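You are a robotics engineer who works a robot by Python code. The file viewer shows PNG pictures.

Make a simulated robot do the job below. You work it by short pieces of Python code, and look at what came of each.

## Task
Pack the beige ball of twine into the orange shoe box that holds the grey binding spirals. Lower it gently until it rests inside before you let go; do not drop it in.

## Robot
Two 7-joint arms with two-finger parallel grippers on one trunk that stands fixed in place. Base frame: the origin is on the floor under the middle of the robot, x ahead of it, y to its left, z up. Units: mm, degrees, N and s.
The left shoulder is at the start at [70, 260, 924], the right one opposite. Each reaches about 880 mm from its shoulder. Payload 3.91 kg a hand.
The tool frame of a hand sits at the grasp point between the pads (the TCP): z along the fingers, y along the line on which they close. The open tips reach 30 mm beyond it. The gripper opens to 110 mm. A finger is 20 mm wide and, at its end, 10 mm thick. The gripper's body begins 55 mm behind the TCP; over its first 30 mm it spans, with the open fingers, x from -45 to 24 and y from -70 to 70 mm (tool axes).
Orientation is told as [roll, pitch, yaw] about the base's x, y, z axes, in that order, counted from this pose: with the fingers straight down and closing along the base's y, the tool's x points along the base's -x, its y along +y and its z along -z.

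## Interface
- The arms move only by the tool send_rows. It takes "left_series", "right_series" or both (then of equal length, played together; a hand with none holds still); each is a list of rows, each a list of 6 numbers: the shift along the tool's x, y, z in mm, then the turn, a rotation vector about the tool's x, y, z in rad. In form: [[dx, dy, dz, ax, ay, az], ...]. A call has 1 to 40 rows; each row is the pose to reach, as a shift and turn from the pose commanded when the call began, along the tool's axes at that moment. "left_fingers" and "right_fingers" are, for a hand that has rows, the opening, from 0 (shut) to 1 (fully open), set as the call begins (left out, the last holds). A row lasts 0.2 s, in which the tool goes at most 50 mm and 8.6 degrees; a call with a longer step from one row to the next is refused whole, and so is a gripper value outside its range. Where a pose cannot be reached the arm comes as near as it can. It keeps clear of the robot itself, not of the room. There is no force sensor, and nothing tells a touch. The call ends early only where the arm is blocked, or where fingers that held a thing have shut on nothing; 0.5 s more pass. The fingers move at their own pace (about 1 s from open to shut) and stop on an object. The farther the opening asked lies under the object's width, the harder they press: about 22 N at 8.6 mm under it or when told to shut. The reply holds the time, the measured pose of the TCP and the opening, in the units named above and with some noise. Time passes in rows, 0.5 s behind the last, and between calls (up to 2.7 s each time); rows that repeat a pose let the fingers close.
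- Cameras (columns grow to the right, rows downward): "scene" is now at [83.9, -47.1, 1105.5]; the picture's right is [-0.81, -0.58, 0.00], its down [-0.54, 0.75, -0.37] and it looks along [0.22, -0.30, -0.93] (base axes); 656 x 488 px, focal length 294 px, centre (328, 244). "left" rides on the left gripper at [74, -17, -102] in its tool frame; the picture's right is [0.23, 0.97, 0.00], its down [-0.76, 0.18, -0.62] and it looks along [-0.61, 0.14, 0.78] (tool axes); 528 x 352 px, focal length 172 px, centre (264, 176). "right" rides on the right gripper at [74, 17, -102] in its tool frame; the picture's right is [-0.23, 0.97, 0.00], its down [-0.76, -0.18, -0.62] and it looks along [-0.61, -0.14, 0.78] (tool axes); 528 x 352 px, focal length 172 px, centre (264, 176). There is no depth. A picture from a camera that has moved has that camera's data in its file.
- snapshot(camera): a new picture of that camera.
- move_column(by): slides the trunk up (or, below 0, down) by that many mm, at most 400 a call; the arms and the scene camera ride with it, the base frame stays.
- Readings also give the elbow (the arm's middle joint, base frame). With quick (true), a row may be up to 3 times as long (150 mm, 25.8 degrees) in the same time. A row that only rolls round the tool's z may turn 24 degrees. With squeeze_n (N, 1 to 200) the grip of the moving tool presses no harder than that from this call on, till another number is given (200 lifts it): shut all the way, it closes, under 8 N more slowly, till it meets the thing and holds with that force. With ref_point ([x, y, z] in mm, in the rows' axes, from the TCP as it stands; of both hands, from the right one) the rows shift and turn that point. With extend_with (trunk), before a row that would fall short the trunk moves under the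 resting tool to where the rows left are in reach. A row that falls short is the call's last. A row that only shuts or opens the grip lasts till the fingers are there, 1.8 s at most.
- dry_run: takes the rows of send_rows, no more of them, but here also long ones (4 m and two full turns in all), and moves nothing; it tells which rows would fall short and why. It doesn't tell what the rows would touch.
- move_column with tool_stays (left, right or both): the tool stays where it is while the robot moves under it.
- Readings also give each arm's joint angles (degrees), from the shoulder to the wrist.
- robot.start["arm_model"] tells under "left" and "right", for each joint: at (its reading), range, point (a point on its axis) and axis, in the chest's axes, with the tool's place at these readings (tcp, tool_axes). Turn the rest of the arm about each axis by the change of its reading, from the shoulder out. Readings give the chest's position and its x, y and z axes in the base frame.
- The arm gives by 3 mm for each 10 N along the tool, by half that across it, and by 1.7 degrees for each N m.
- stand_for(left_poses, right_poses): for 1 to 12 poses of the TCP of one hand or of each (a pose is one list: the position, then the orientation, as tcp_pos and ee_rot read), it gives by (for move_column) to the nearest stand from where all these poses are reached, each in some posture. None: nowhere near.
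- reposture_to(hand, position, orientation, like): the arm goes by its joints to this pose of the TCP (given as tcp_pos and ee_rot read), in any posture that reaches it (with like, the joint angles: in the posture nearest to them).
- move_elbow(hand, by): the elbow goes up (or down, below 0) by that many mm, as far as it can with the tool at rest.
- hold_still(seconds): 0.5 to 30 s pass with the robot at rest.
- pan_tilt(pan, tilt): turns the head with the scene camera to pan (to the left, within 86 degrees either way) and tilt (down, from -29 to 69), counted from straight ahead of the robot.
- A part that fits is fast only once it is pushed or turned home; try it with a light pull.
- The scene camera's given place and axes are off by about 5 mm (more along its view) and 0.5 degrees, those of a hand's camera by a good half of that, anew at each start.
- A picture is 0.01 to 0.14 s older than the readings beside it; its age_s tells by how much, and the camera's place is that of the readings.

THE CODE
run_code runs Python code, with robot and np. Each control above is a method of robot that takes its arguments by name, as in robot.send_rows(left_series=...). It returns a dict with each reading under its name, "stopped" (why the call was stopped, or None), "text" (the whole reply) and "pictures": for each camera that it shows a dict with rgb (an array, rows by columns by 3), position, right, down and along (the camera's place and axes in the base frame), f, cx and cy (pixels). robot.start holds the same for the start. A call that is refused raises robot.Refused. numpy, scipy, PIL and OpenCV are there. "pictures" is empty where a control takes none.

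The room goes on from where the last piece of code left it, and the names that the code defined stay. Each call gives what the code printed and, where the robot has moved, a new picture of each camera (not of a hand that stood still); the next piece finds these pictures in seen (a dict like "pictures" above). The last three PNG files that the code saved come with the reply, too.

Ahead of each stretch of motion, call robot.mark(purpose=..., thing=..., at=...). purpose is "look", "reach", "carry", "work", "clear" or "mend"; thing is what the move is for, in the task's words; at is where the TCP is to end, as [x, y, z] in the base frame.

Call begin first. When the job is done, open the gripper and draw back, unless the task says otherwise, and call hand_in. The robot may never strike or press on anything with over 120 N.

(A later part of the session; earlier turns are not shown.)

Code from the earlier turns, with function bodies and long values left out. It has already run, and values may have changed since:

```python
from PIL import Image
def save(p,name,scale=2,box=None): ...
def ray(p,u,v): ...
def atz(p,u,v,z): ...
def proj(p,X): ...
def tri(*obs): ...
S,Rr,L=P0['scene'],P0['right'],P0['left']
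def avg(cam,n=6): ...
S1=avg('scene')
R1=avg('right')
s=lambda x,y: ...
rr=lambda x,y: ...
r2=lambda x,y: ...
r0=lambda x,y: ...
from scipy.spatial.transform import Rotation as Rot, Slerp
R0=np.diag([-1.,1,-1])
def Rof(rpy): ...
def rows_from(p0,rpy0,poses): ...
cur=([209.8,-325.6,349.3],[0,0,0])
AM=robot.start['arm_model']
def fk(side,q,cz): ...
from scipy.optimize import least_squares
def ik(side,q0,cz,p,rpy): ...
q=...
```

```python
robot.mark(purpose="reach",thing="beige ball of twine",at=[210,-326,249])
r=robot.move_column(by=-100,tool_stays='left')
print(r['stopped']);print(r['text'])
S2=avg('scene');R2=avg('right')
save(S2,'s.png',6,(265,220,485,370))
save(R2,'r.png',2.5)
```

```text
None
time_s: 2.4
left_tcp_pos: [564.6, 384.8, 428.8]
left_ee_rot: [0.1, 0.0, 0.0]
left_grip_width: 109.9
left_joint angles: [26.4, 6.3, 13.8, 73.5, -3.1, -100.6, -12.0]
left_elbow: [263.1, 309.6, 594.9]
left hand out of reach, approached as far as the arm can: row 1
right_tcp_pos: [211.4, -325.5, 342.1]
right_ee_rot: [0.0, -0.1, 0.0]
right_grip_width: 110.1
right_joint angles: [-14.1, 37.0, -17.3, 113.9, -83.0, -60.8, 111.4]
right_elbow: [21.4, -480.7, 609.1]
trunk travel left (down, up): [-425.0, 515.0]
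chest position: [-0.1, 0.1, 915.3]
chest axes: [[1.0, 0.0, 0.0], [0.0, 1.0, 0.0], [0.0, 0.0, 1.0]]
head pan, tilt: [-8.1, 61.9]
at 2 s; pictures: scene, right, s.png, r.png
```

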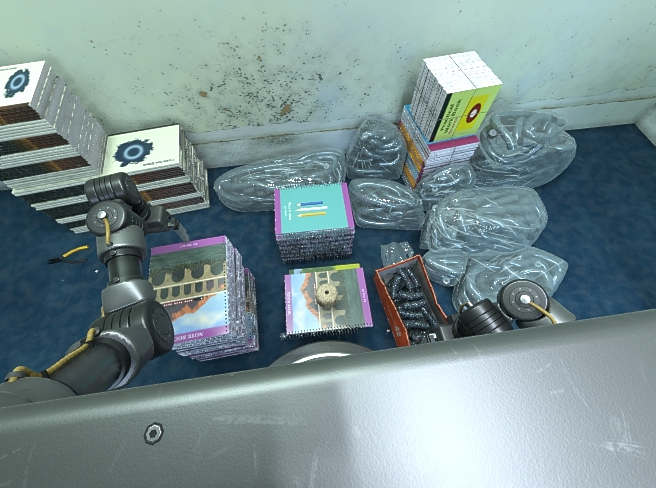

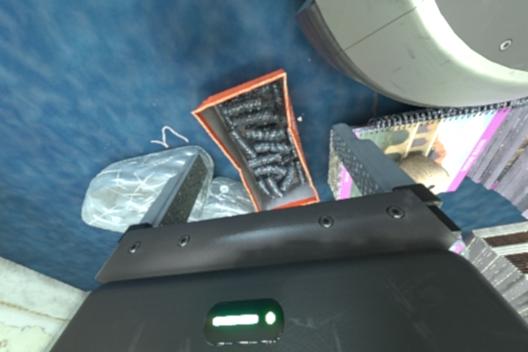

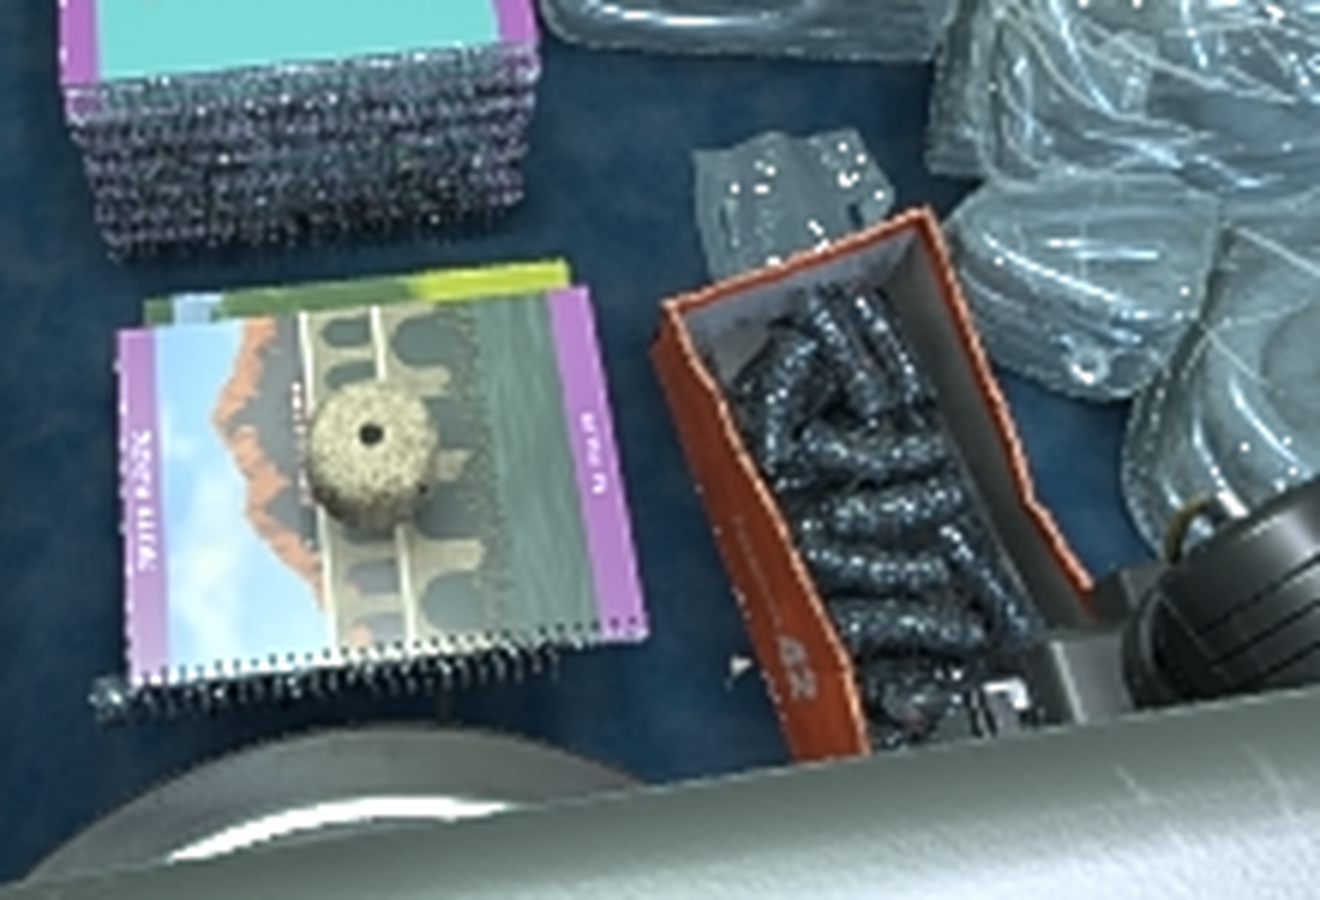

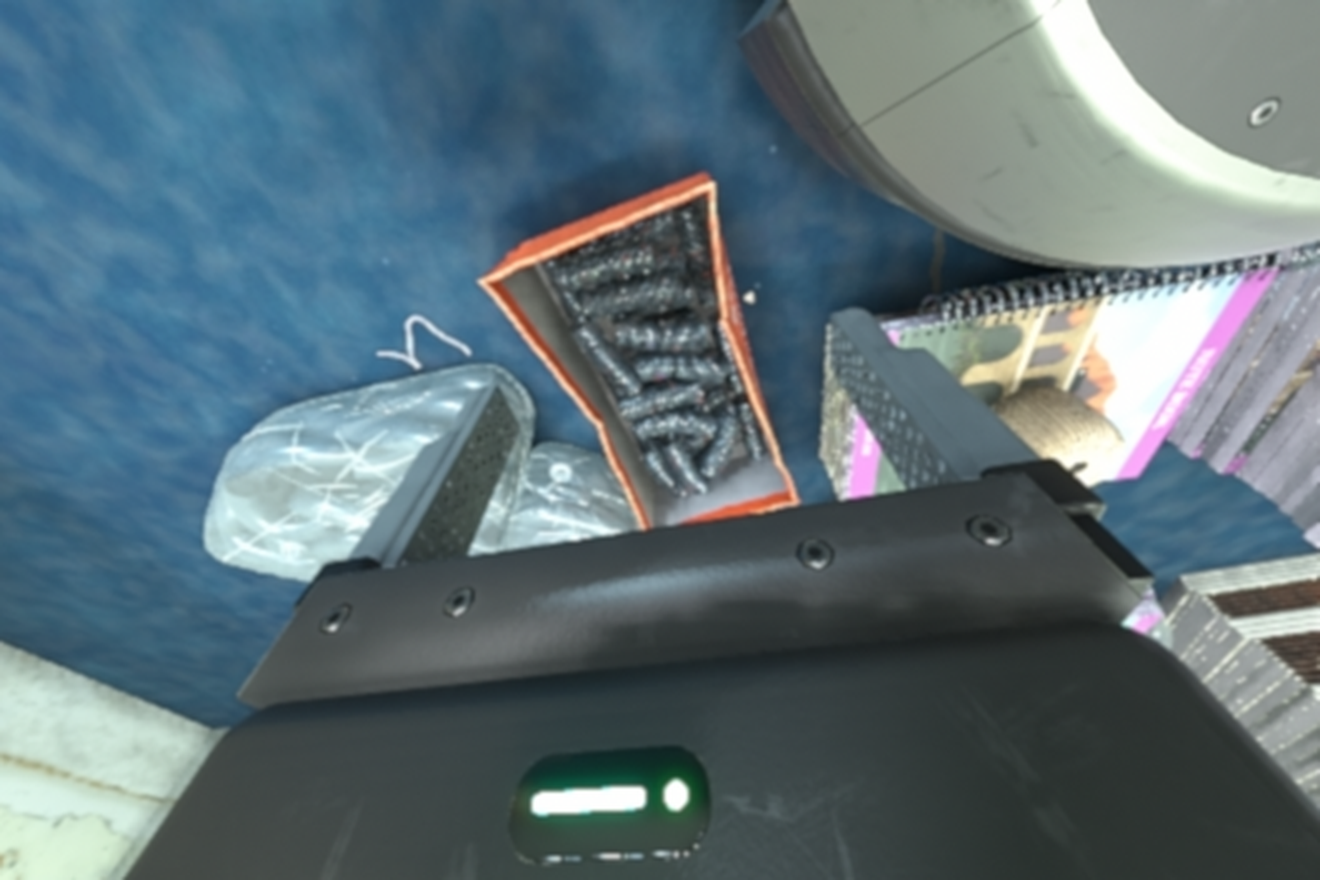

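```python
lc=([564.6,384.8,428.8],[0,0,0])
for p,o in [([564.6,384.8,480],[0,0,0]),([564.6,384.8,510],[0,0,0]),([564.6,384.8,530],[0,0,0]),([590,384.8,530],[0,-12,0]),([600,384.8,550],[0,-15,0]),([610,384.8,570],[0,-18,0])]:
    print(p,o,robot.dry_run(left_series=rows_from(*lc,[(p,o)]))['text'], ik('left',np.array(r['left_joint angles']),915.3,p,o))
cur=([211.4,-325.5,342.1],[0,0,0])
for yaw in (0,8,30):
    print(robot.dry_run(right_series=rows_from(*cur,[([330,-210,360],[0,0,yaw/2]),([420,-50,380],[0,0,yaw])]))['text'])
# the same way as if the trunk were dz lower
for dz in (100,120,140):
    print(dz,robot.dry_run(right_series=rows_from(*cur,[([330,-210,360],[0,0,4]),([420,-50,270+dz],[0,0,8]),([420,-50,168+dz],[0,0,8]),([420,-50,230+dz],[0,0,8]),([360,-350,215+dz],[0,0,8]),([360,-350,55+dz],[0,0,8])]))['text'])
```

```text
[564.6, 384.8, 480] [0, 0, 0] left hand would fall short: row 1 (row 1: the arm would meet the robot's body; short by 26.0 mm and 0.0 degrees; another posture of the arm reaches the last pose; with extend_with the robot looks for a place from which the rows are in reach) (array([  27.72,    6.27,   13.94,   80.9 ,   -3.17, -109.28,  -12.24]), np.float64(0.008994335038857031))
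[564.6, 384.8, 510] [0, 0, 0] left hand would fall short: row 1 (row 1: the arm would meet the robot's body; short by 51.0 mm and 0.0 degrees; another posture of the arm reaches the last pose; with extend_with the robot looks for a place from which the rows are in reach) (array([  29.04,    6.4 ,   13.94,   84.42,   -3.15, -114.11,  -12.39]), np.float64(0.013014458400699869))
[564.6, 384.8, 530] [0, 0, 0] left hand would fall short: row 1 (row 1: the arm would meet the robot's body; short by 77.0 mm and 0.0 degrees; another posture of the arm reaches the last pose; with extend_with the robot looks for a place from which the rows are in reach) (array([  29.77,    7.16,   12.38,   85.47,   -0.1 , -115.  ,  -14.18]), np.float64(9.833515818674119))
[590, 384.8, 530] [0, -12, 0] left hand would fall short: row 1 (row 1: the arm would meet the robot's body; short by 46.0 mm and 5.0 degrees; another posture of the arm reaches the last pose; with extend_with the robot looks for a place from which the rows are in reach) (array([  28.45,    4.23,   16.92,   89.49,   -2.98, -106.47,  -14.55]), np.float64(0.013918987840640605))
[600, 384.8, 550] [0, -15, 0] left hand would fall short: row 1 (row 1: the arm would meet the robot's body; short by 51.0 mm and 6.0 degrees; another posture of the arm reaches the last pose; with extend_with the robot looks for a place from which the rows are in reach) (array([  29.74,    3.86,   17.41,   91.07,   -2.87, -106.3 ,  -15.05]), np.float64(0.014798926966520826))
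[610, 384.8, 570] [0, -18, 0] left hand would fall short: row 1 (row 1: the arm would meet the robot's body; short by 73.0 mm and 9.0 degrees; another posture of the arm reaches the last pose; with extend_with the robot looks for a place from which the rows are in reach) (array([  31.12,    3.49,   17.88,   92.42,   -2.76, -106.  ,  -15.54]), np.float64(0.015543953323208874))
every row is in reach
every row is in reach
every row is in reach
100 every row is in reach
120 every row is in reach
140 every row is in reach
at 2 s; pictures: scene
```

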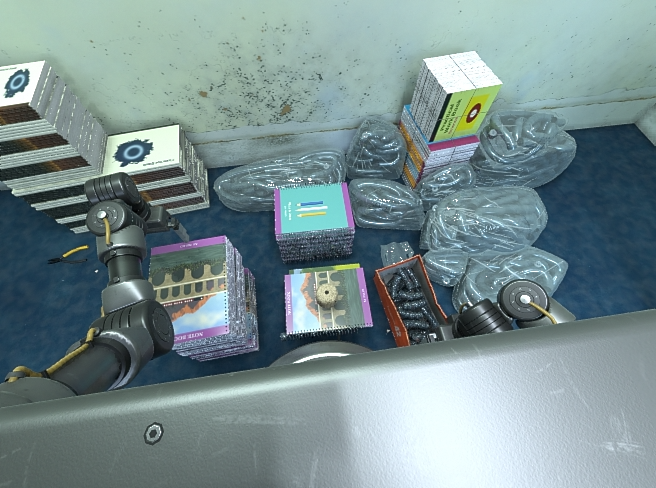

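```python
ql=np.array(r['left_joint angles'])
def rpy_of(R): return Rot.from_matrix(R@R0).as_euler('xyz',degrees=True)
def ease(t): return 3*t*t-2*t**3
t0=fk('left',ql,915.3)[0]
N=12
lp=[]
for i in range(1,N+1):
    q=ql.copy();a=10*ease(i/N);q[0]+=a
    t,R,_=fk('left',q,915.3);lp.append((np.array(lc[0])+t-t0,[0,-a,0]))
print(lp[-1])
print(robot.dry_run(left_series=rows_from(*lc,lp))['text'])
print('far stacks, floor edge',atz(S2,208,208,0),atz(S2,77,232,0))
```

```text
(array([641.55, 384.8 , 521.99]), [0, -10.0, 0])
every row is in reach
far stacks, floor edge [959.57 424.16   0.  ] [910.54 983.05   0.  ]
at 2 s; pictures: scene
```

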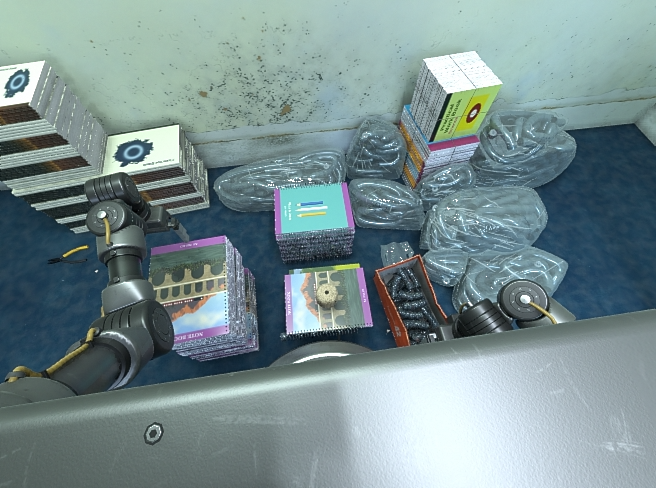

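```python
def line(a,b,N):
    return [(np.array(a[0],float)+(np.array(b[0],float)-a[0])*ease(i/N),np.array(a[1],float)+(np.array(b[1],float)-a[1])*ease(i/N)) for i in range(1,N+1)]
N=8
lp=[]
for i in range(1,N+1):
    q=ql.copy();a=10*ease(i/N);q[0]+=a
    t,R,_=fk('left',q,915.3);lp.append((np.array(lc[0])+t-t0,[0,-a,0]))
goal=([335,-260,372],[0,0,22])
rows=dict(left_series=rows_from(*lc,lp),right_series=rows_from(*cur,line(cur,goal,N)))
d=robot.dry_run(**rows)['text'];print(d)
if 'every row' in d:
    robot.mark(purpose="reach",thing="beige ball of twine",at=[420,-50,178])
    r=robot.send_rows(**rows);print(r['stopped'],r['text'])
    R3=avg('right');save(R3,'r.png',2.5)
```

```text
every row is in reach
None time_s: 4.3
left_tcp_pos: [642.0, 385.9, 521.7]
left_ee_rot: [-0.2, -10.0, 0.1]
left_grip_width: 109.9
left_joint angles: [36.5, 6.3, 13.9, 73.4, -3.0, -100.6, -12.3]
left_elbow: [315.6, 307.2, 631.8]
right_tcp_pos: [334.2, -259.1, 370.2]
right_ee_rot: [-0.2, 0.1, 22.2]
right_grip_width: 110.1
right_joint angles: [32.6, 39.5, -68.0, 106.3, -82.2, -45.1, 122.8]
right_elbow: [248.6, -478.6, 658.7]
left joints allow a turn about the tool's z of: [220.0, -250.0]
right joints allow a turn about the tool's z of: [50.0, -300.0]
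trunk travel left (down, up): [-425.0, 515.0]
chest position: [0.2, 0.1, 915.4]
chest axes: [[1.0, 0.0, -0.0003], [0.0, 1.0, 0.0001], [0.0003, -0.0001, 1.0]]
head pan, tilt: [-8.1, 61.9]
at 4 s; pictures: scene, right, left, r.png
```

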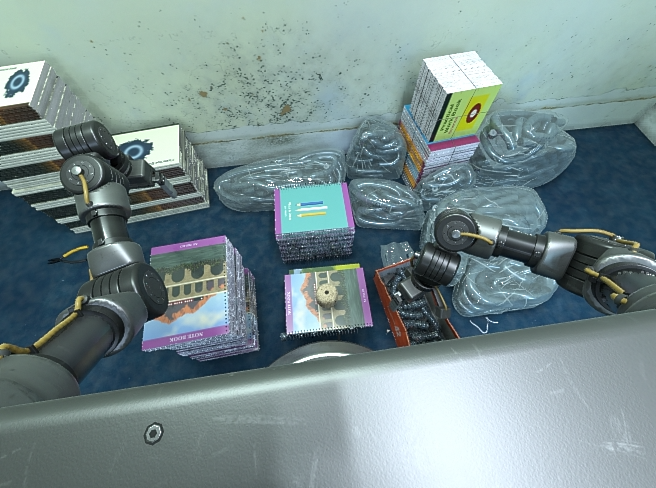

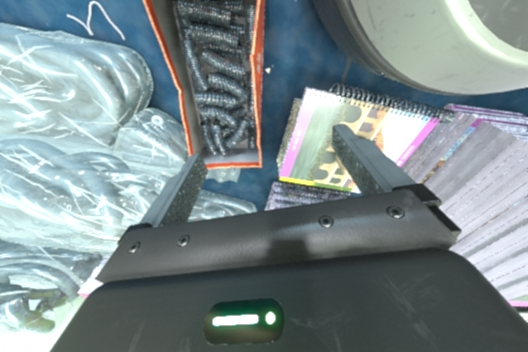

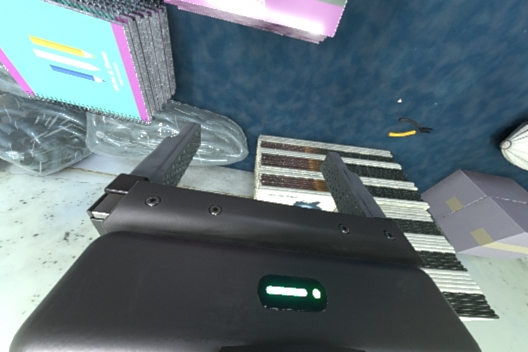

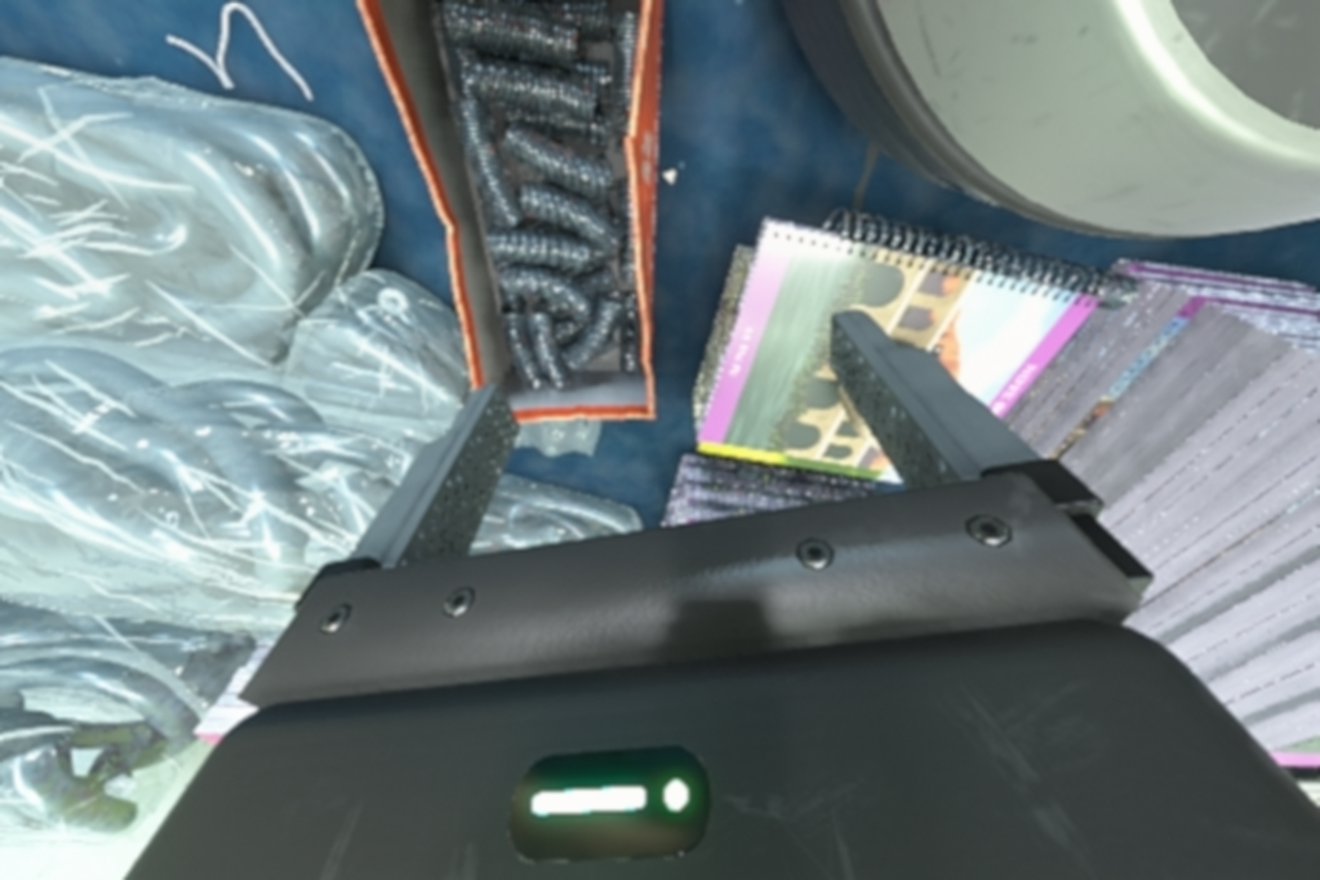

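```python
r=robot.move_column(by=-105);print(r['stopped'],r['text'])
R4=avg('right');S4=avg('scene')
save(R4,'r.png',2.5)
save(R4,'r2.png',6,(110,0,290,200))
```

```text
None time_s: 6.2
left_tcp_pos: [640.4, 386.2, 418.7]
left_ee_rot: [-0.2, -10.0, 0.0]
left_grip_width: 109.9
left_joint angles: [36.4, 6.5, 12.0, 73.5, 3.2, -100.7, -16.8]
left_elbow: [317.4, 309.4, 525.7]
right_tcp_pos: [333.4, -259.5, 266.6]
right_ee_rot: [-0.2, 0.1, 22.2]
right_grip_width: 110.1
right_joint angles: [32.7, 39.5, -68.0, 106.6, -82.5, -45.1, 123.1]
right_elbow: [247.6, -478.6, 553.1]
trunk travel left (down, up): [-320.0, 620.0]
chest position: [0.5, -0.5, 810.2]
chest axes: [[1.0, 0.0, -0.0002], [0.0, 1.0, 0.0], [0.0002, 0.0, 1.0]]
head pan, tilt: [-8.1, 61.9]
at 6 s; pictures: scene, right, left, r.png, r2.png
```

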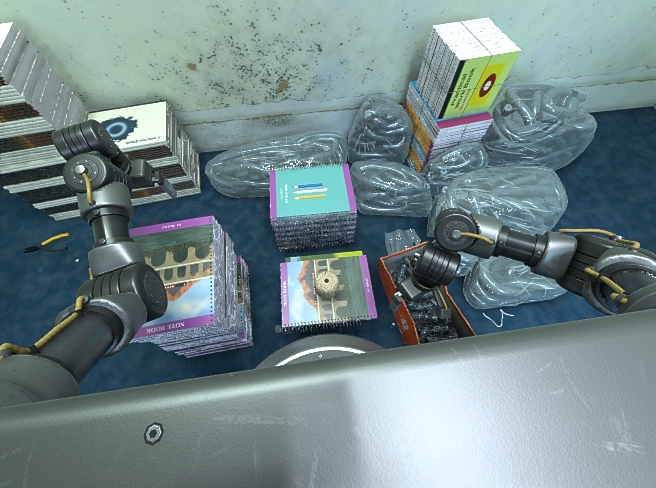

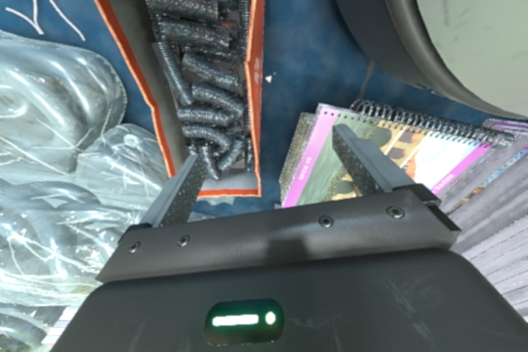

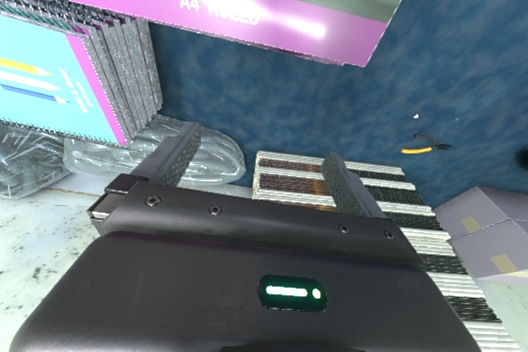

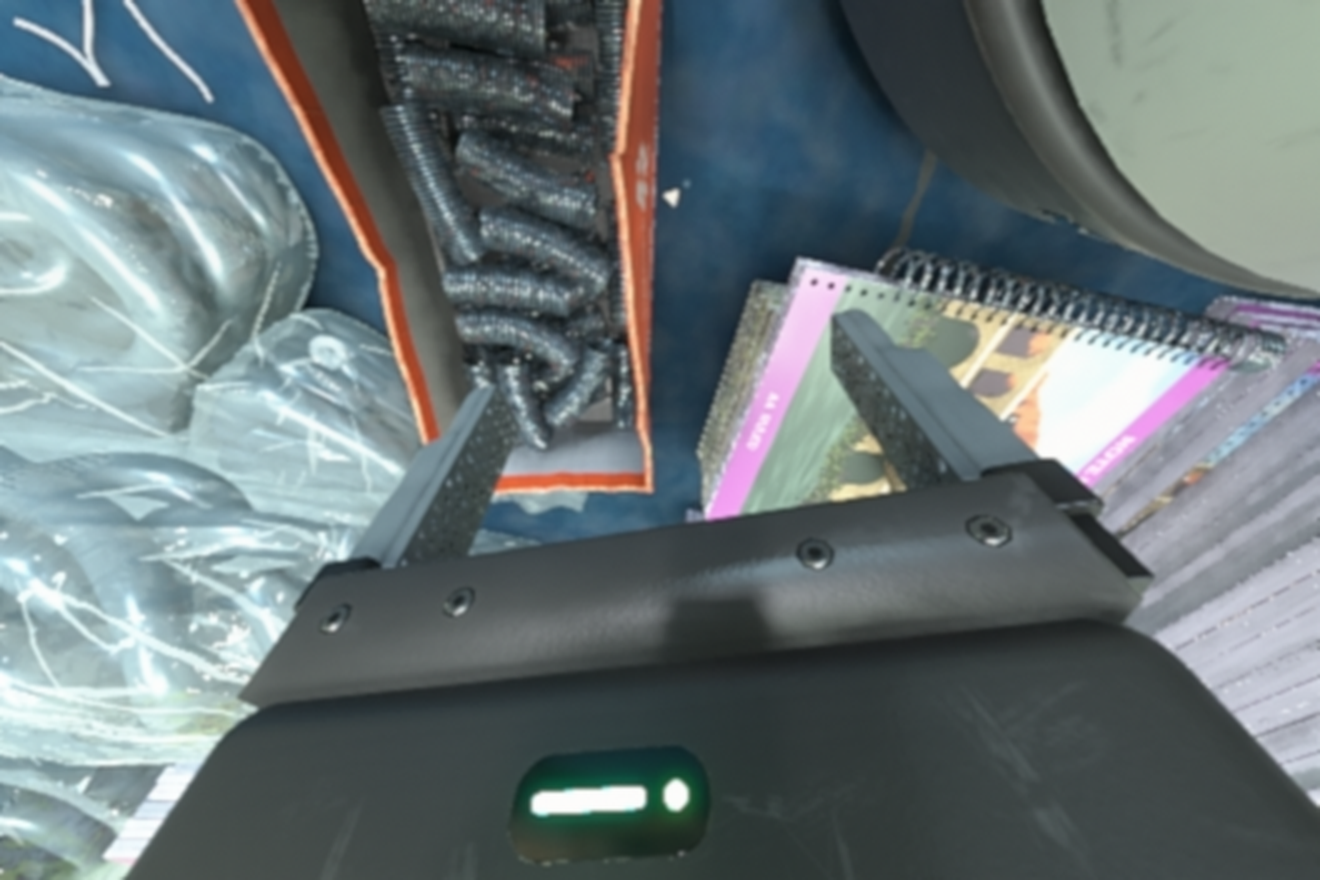

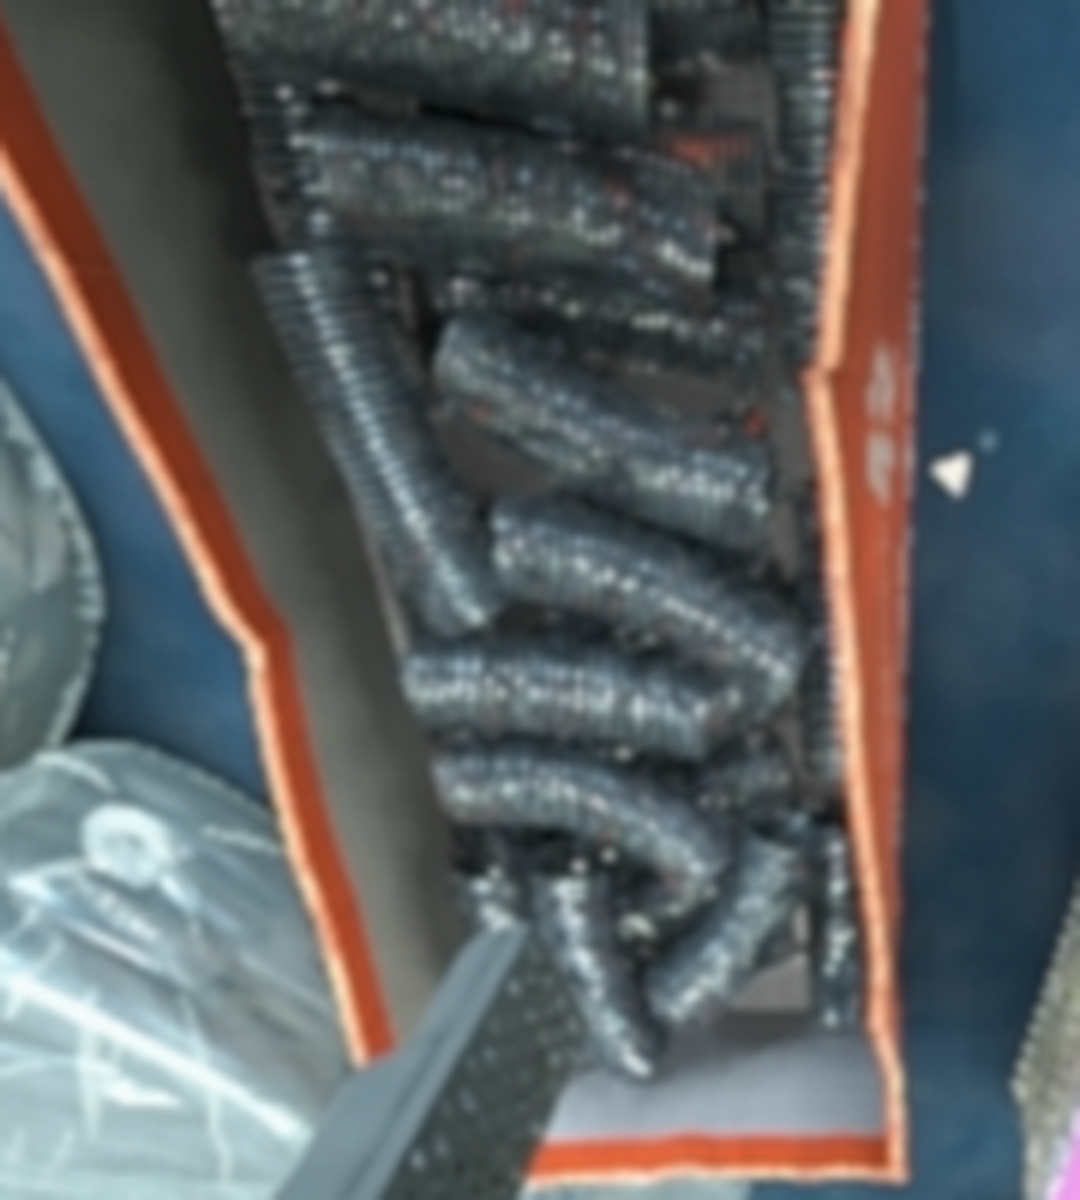

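```python
import cv2
from scipy.ndimage import gaussian_filter as gf
xs=np.arange(560,170,-1.);ys=np.arange(-220,-490,-1.)
GX,GY=np.meshgrid(xs,ys,indexing='ij')
def ortho(p,z):
    uv=proj(p,np.stack([GX,GY,np.zeros_like(GX)+z],-1)).astype('float32')-0.5
    return cv2.remap(np.asarray(p['rgb'],'float32'),uv[...,0],uv[...,1],cv2.INTER_CUBIC)
def grid(im,sc=2):
    im=cv2.resize(np.clip(im,0,255).astype('uint8'),None,fx=sc,fy=sc,interpolation=cv2.INTER_CUBIC)
    for x in range(200,560,50):
        cv2.putText(im,str(x),(0,int((560-x)*sc)),0,0.4,(255,255,0),1)
        for y in range(-250,-490,-50):
            cv2.drawMarker(im,(int((-220-y)*sc),int((560-x)*sc)),(255,255,0),0,6,1)
    for y in range(-250,-490,-50): cv2.putText(im,str(y),(int((-220-y)*sc)-15,12),0,0.4,(255,255,0),1)
    return im
Image.fromarray(np.hstack([grid(ortho(p,40)*1.3) for p in (R1,R4,S1)])).save('o.png')
def ncc(a,b,s=9):
    a=gf(a,2.5);b=gf(b,2.5)
    a=a-gf(a,s);b=b-gf(b,s)
    return gf(a*b,s)/np.sqrt(gf(a*a,s)*gf(b*b,s)+1e-6)
zs=np.arange(0,100,2.)
g=lambda p,z:np.log(ortho(p,z).mean(-1).clip(5,130))
vol=np.array([ncc(g(R1,z),g(R4,z))+ncc(g(R1,z),g(R3,z))+ncc(g(R2,z),g(R4,z))+ncc(g(R3,z),g(R4,z)) for z in zs])
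H=zs[vol.argmax(0)];C=vol.max(0)/4
print('     ',list(range(-290,-430,-15)))
for x in range(500,210,-12):
    print(x,' '.join('%3d(%.1f)'%(H[560-x,-220-y],C[560-x,-220-y]) for y in range(-290,-430,-15)))
Image.fromarray(np.hstack([grid(cv2.applyColorMap((H*2.55).astype('uint8'),cv2.COLORMAP_JET)[...,::-1].astype(float)),grid(ortho(R4,40)*1.3)])).save('h.png')
q4=lambda x,y:(R4,110+x/6,y/6)
print('scrap',tri(q4(953,472),rr(778,408),(R3,671/2.5,177/2.5)))
print('kinks',tri(q4(256,652),rr(420,708)),tri(q4(822,375),rr(714,460)),tri(q4(900,1173),rr(888,890)))
print('red',tri(q4(700,150),rr(603,357)))
```

```text
[-290, -305, -320, -335, -350, -365, -380, -395, -410, -425]
500  30(0.6)  36(0.6)  48(0.9)  56(0.9)  54(0.9)  42(0.8)  26(0.6)  20(0.5)  20(0.4)  22(0.4)
488  40(0.5)  44(0.7)  48(0.9)  60(0.9)  60(0.9)  52(0.8)  38(0.7)  34(0.7)  36(0.6)  36(0.6)
476  16(0.4)  48(0.7)  46(0.9)  68(0.8)  70(0.9)  62(0.9)  48(0.8)  46(0.8)  48(0.7)  44(0.7)
464  24(0.6)  46(0.8)  46(0.8)  36(0.7)  80(0.8)  64(0.8)  52(0.8)  52(0.8)  54(0.8)  48(0.7)
452  36(0.7)  48(0.8)  46(0.8)  36(0.7)  38(0.7)  66(0.8)  56(0.8)  54(0.8)  52(0.8)  46(0.6)
440  48(0.8)  52(0.9)  48(0.8)  40(0.8)  40(0.7)  68(0.7)  58(0.7)  54(0.8)  54(0.7)  34(0.5)
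428  58(0.7)  58(0.8)  56(0.8)  50(0.8)  46(0.7)  70(0.6)  58(0.8)  54(0.8)  54(0.6)  40(0.5)
416  34(0.7)  38(0.7)  38(0.7)  62(0.8)  58(0.8)  60(0.8)  58(0.9)  60(0.8)  58(0.5)  38(0.5)
404  40(0.6)  38(0.6)  38(0.7)  50(0.8)  60(0.9)  62(0.9)  60(0.9)  60(0.8)  50(0.5)  36(0.6)
392   0(0.6)  40(0.6)  42(0.7)  52(0.9)  60(0.9)  62(0.9)  62(0.9)  60(0.8)  50(0.7)  42(0.6)
380   0(0.8)  40(0.7)  48(0.7)  58(0.9)  60(0.9)  62(0.9)  60(0.9)  60(0.8)  50(0.6)  14(0.6)
368  18(0.8)  48(0.8)  54(0.8)  62(0.9)  62(0.9)  62(0.9)  56(0.9)  54(0.8)  26(0.7)  12(0.7)
356  32(0.9)  54(0.9)  58(0.9)  64(0.8)  64(0.9)  62(0.9)  56(0.9)  52(0.8)  30(0.8)  14(0.7)
344  38(0.9)  56(0.9)  60(0.9)  60(0.9)  60(0.9)  58(0.9)  52(0.9)  48(0.9)  32(0.8)  18(0.7)
332  42(0.8)  58(0.8)  60(0.9)  62(0.9)  60(0.9)  56(0.8)  52(0.8)  52(0.9)  42(0.9)  30(0.8)
320  58(0.8)  60(0.7)  60(0.8)  64(0.9)  62(0.8)  54(0.8)  54(0.8)  64(0.8)  52(0.9)  40(0.9)
308  78(0.6)  68(0.6)  60(0.7)  62(0.8)  58(0.8)  54(0.9)  50(0.8)  78(0.7)  60(0.9)  52(0.9)
296  98(0.6)  50(0.4)  54(0.6)  58(0.7)  58(0.8)  56(0.8)  50(0.7)  84(0.6)  62(0.9)  58(0.9)
284  98(0.7)  40(0.3)  42(0.5)  56(0.6)  58(0.7)  58(0.8)  56(0.7)  60(0.6)  60(0.8)  58(0.7)
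272  98(0.6)  44(0.4)  44(0.6)  56(0.7)  56(0.8)  58(0.9)  58(0.9)  58(0.8)  56(0.7)  60(0.4)
260  98(0.6)  50(0.4)  44(0.6)  54(0.7)  54(0.8)  58(0.8)  56(0.8)  54(0.7)  50(0.5)  42(0.2)
248  98(0.4)   0(0.3)  34(0.3)  52(0.6)  54(0.8)  54(0.8)  52(0.7)  48(0.6)  44(0.4)  40(0.3)
236  94(0.2)  16(0.1)  16(0.0)  58(0.3)  56(0.6)  54(0.6)  50(0.5)  48(0.3)  44(0.2)  42(0.1)
224  78(0.0)  58(-0.0)  94(-0.0)  60(0.1)  58(0.3)  54(0.3)  52(0.3)  52(0.2)  52(0.1)  56(0.1)
212  70(-0.0)  66(0.1)  98(0.0)  66(0.0)  66(0.2)  66(0.2)  66(0.2)  68(0.2)  68(0.2)  70(0.1)
scrap (array([ 314.94, -254.44,    5.88]), [0.4, 0.6, 1.0])
kinks (array([ 365.04, -422.67,  107.89]), [0.5, 0.5]) (array([ 285.56, -290.39,  111.64]), [0.6, 0.6]) (array([ 517.08, -240.03,  108.4 ]), [0.1, 0.1])
red (array([ 253.25, -321.7 ,   79.49]), [0.5, 0.5])
at 6 s; pictures: o.png, h.png
```

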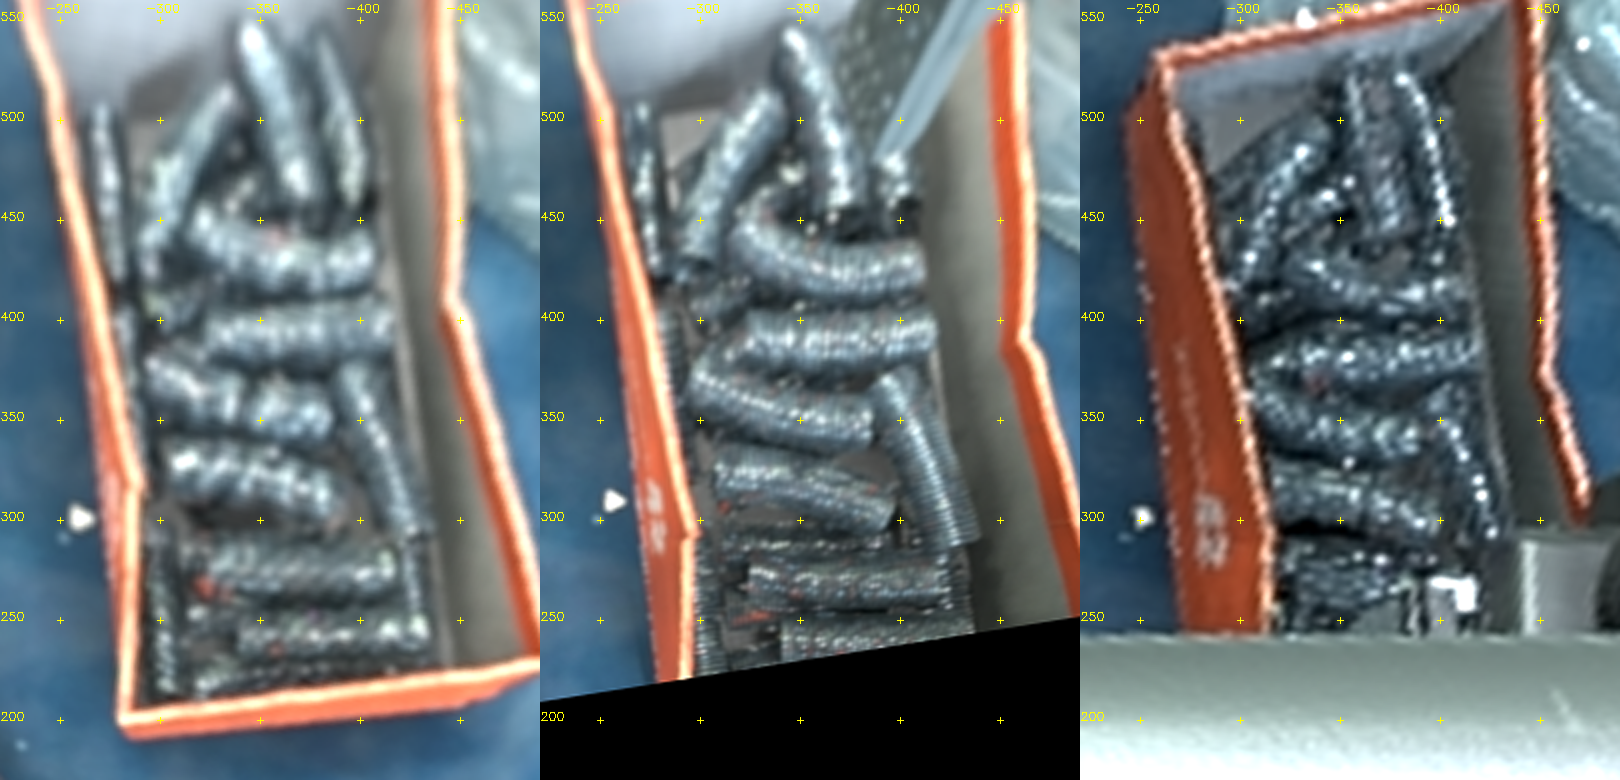

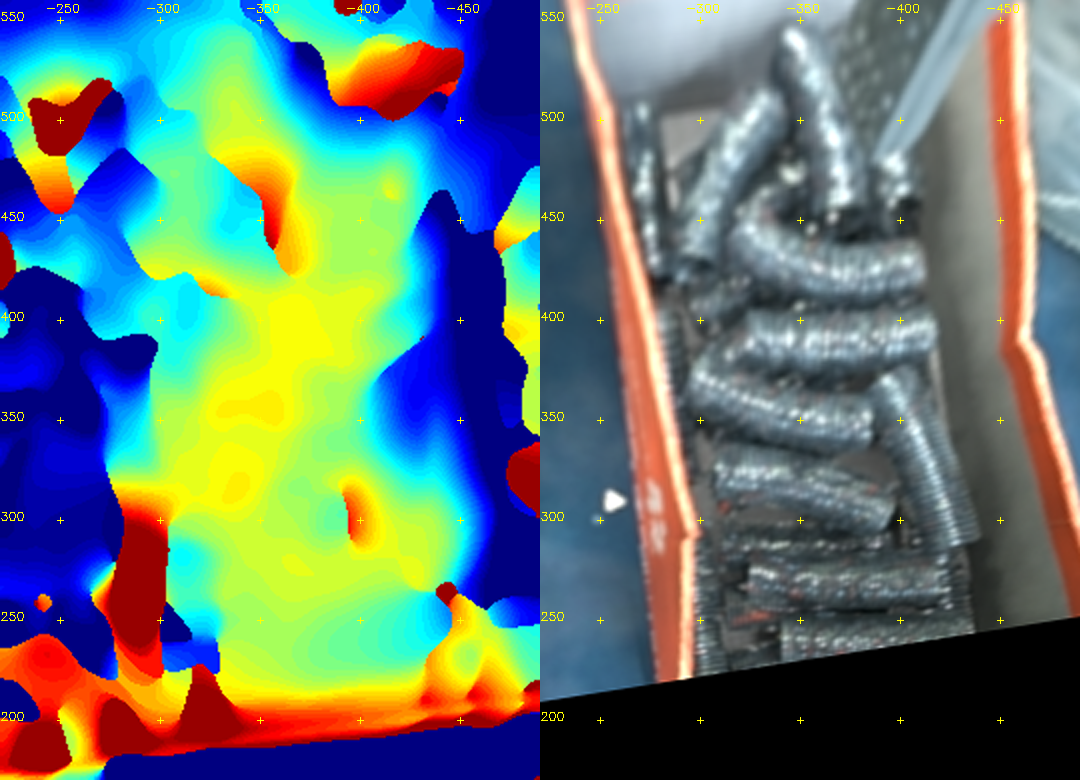

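```python
cur=([334,-260,267],[0,0,22])
goal=([425,-46,252],[0,0,62])
print(robot.dry_run(right_series=rows_from(*cur,[goal,([425,-46,170],goal[1]),([425,-46,215],goal[1]),([368,-350,205],goal[1]),([368,-350,85],goal[1])]))['text'])
rows=dict(right_series=rows_from(*cur,line(cur,goal,9)))
d=robot.dry_run(**rows)['text'];print(d)
if 'every row' in d:
    robot.mark(purpose="reach",thing="beige ball of twine",at=[425,-46,175])
    r=robot.send_rows(**rows);print(r['stopped'],r['text']);cur=goal
    R5=avg('right');save(R5,'r.png',2.5)
```

```text
every row is in reach
every row is in reach
None time_s: 8.3
left_tcp_pos: [641.1, 387.4, 417.4]
left_ee_rot: [-0.2, -10.0, 0.1]
left_grip_width: 109.9
left_joint angles: [36.3, 6.5, 12.0, 73.5, 3.2, -100.7, -16.7]
left_elbow: [317.4, 309.4, 525.7]
right_tcp_pos: [426.2, -43.9, 250.6]
right_ee_rot: [0.3, 0.2, 62.0]
right_grip_width: 110.1
right_joint angles: [56.6, 4.9, -98.7, 73.8, -68.8, -28.3, 93.8]
right_elbow: [385.9, -262.5, 598.0]
right joints allow a turn about the tool's z of: [90.0, -290.0]
trunk travel left (down, up): [-320.0, 620.0]
chest position: [0.6, -0.5, 810.4]
chest axes: [[1.0, 0.0, -0.0002], [0.0, 1.0, 0.0], [0.0002, 0.0, 1.0]]
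head pan, tilt: [-8.1, 61.9]
at 8 s; pictures: scene, right, r.png
```

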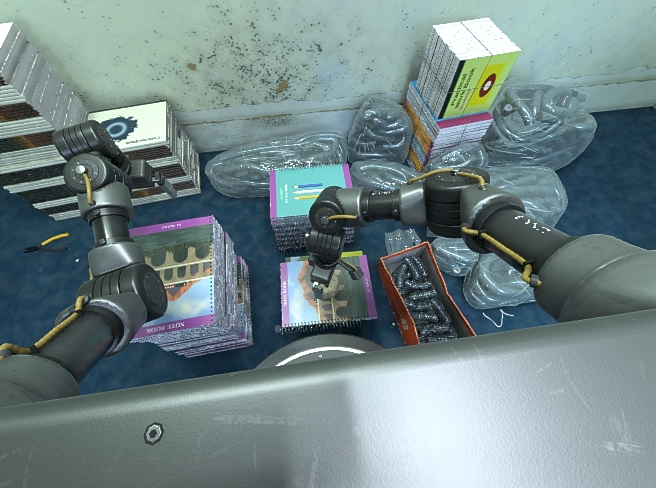

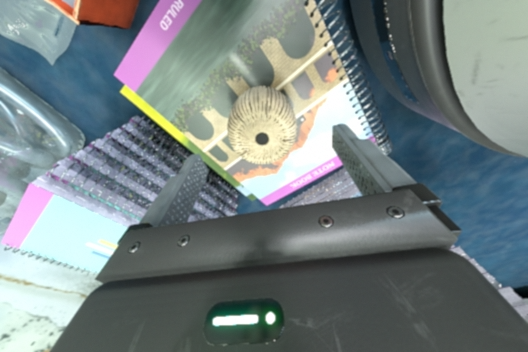

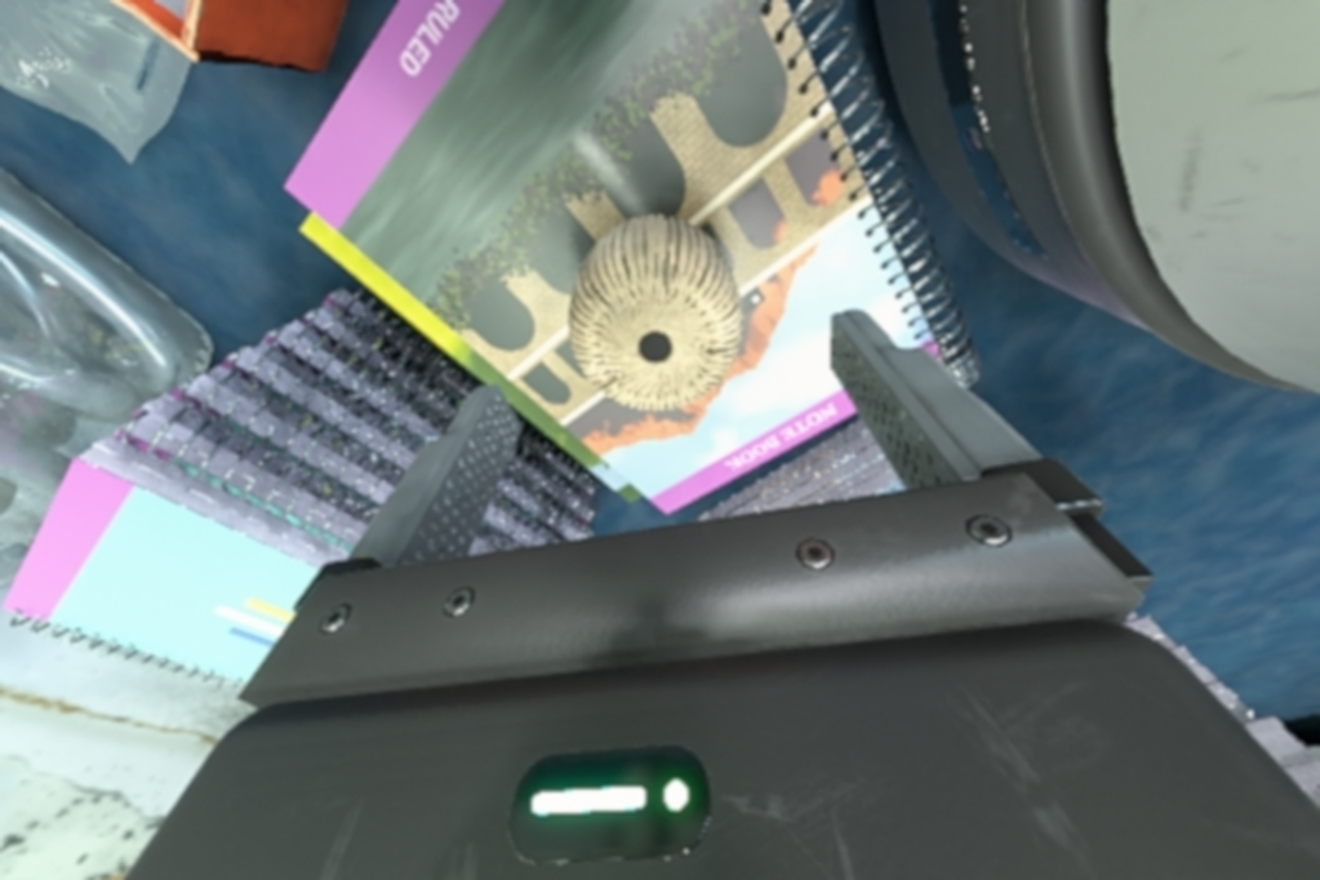

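```python
q5=lambda x,y:(R5,x/2.5,y/2.5)
hole,e=tri(q5(655,346.5),r2(685,743));print('hole',hole,e)
print('with scene',tri(q5(655,346.5),r2(685,743),s(372,378)))
print('nb far left',tri(q5(667,514),r2(930,790)))
print('nb far right',tri(q5(285,187),(R3,700/2.5,441/2.5)))
print('yellow',tri(q5(300,231),(R3,699/2.5,452/2.5)))
print('nb near left',tri(q5(945,361),r0(1118,97)))
print('box corner',tri(q5(194,60),q4(900,1173),rr(888,890)))
print('width',np.linalg.norm(atz(*q5(569,318),165)-atz(*q5(741,318),165)),atz(*q5(655,318),165))
# notebook plane by sweep
xs2=np.arange(540,320,-1.);ys2=np.arange(100,-190,-1.);X2,Y2=np.meshgrid(xs2,ys2,indexing='ij')
def o2(p,z):
    uv=proj(p,np.stack([X2,Y2,np.zeros_like(X2)+z],-1)).astype('float32')-0.5
    return cv2.remap(np.asarray(p['rgb'],'float32'),uv[...,0],uv[...,1],cv2.INTER_CUBIC)
m=(X2>340)&(X2<385)&(Y2<0)&(Y2>-100)
for z in range(112,140,3):
    print(z,[round(float(np.corrcoef(gf(o2(p,z).mean(-1),1.5)[m],gf(o2(R5,z).mean(-1),1.5)[m])[0,1]),2) for p in (R1,R2,R3)])
Image.fromarray(np.hstack([o2(p,124) for p in (R1,R5)]).clip(0,255).astype('uint8')).resize((1160,440)).save('o.png')
```

```text
hole [427.97 -44.51 197.06] [0.0, 0.0]
with scene (array([422.83, -48.27, 201.84]), [3.7, 0.8, 3.5])
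nb far left (array([534.75,  89.87, 131.19]), [0.2, 0.2])
nb far right (array([ 524.26, -188.7 ,  129.1 ]), [0.5, 0.5])
yellow (array([ 551.43, -182.47,  112.34]), [0.3, 0.3])
nb near left (array([329.04,  97.7 , 128.93]), [0.4, 0.4])
box corner (array([ 516.52, -240.28,  109.32]), [0.6, 0.2, 0.4])
width 78.59231687508723 [429.17 -43.49 165.  ]
112 [0.44, 0.43, 0.35]
115 [0.56, 0.54, 0.44]
118 [0.68, 0.67, 0.52]
121 [0.8, 0.79, 0.58]
124 [0.89, 0.88, 0.62]
127 [0.89, 0.89, 0.64]
130 [0.8, 0.8, 0.62]
133 [0.67, 0.66, 0.59]
136 [0.55, 0.53, 0.56]
139 [0.46, 0.44, 0.52]
at 8 s; pictures: o.png
```

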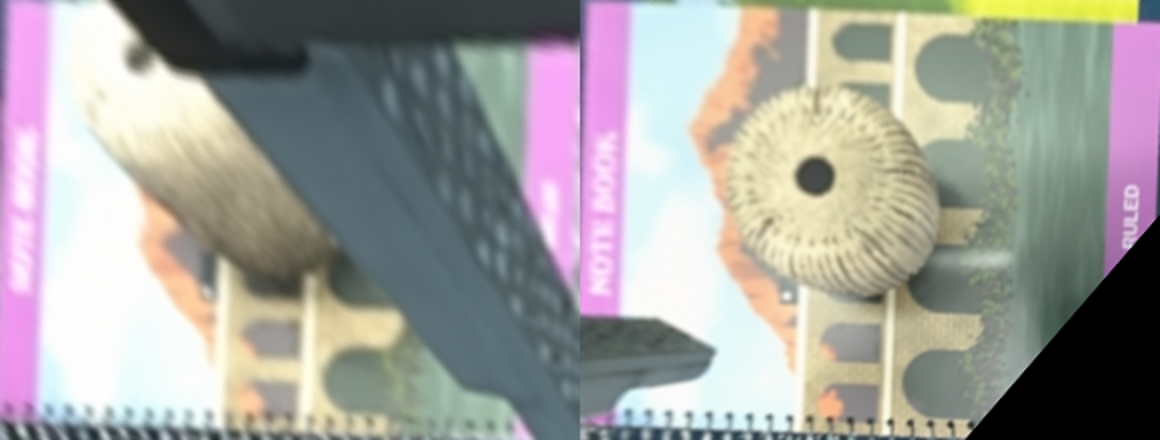

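```python
cur=([426.2,-43.9,250.6],[0,0,62])
goal=([428,-44.5,174],[0,0,62])
robot.mark(purpose="reach",thing="beige ball of twine",at=goal[0])
r=robot.send_rows(right_series=rows_from(*cur,line(cur,goal,5)));cur=goal
print(r['stopped'],r['right_tcp_pos'],r['right_ee_rot'])
R6=avg('right',2)
if r['stopped'] is None and np.linalg.norm(np.array(r['right_tcp_pos'])-goal[0])<5:
    r=robot.send_rows(right_series=[[0,0,0,0,0,0]],right_fingers=0,squeeze_n=15)
    print(r['stopped'],r['text'])
R7=avg('right');save(R6,'r0.png',2);save(R7,'r.png',2)
```

```text
None [427.1, -45.6, 173.7] [-0.1, 0.0, 62.0]
None time_s: 11.3
left_tcp_pos: [641.1, 387.3, 417.3]
left_ee_rot: [-0.2, -10.0, 0.0]
left_grip_width: 109.9
left_joint angles: [36.3, 6.5, 12.1, 73.4, 3.2, -100.6, -16.7]
left_elbow: [317.4, 309.4, 525.7]
right_tcp_pos: [426.7, -44.1, 172.8]
right_ee_rot: [-0.1, 0.0, 62.1]
right_grip_width: 71.5
right_joint angles: [50.3, 0.7, -102.5, 56.2, -56.3, -25.7, 80.0]
right_elbow: [356.4, -235.8, 562.1]
right joints allow a turn about the tool's z of: [210.0, -280.0]
trunk travel left (down, up): [-320.0, 620.0]
chest position: [0.5, -0.4, 810.4]
chest axes: [[1.0, 0.0, -0.0001], [0.0, 1.0, -0.0001], [0.0001, 0.0001, 1.0]]
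head pan, tilt: [-8.1, 61.9]
at 11 s; pictures: scene, right, r0.png, r.png
```

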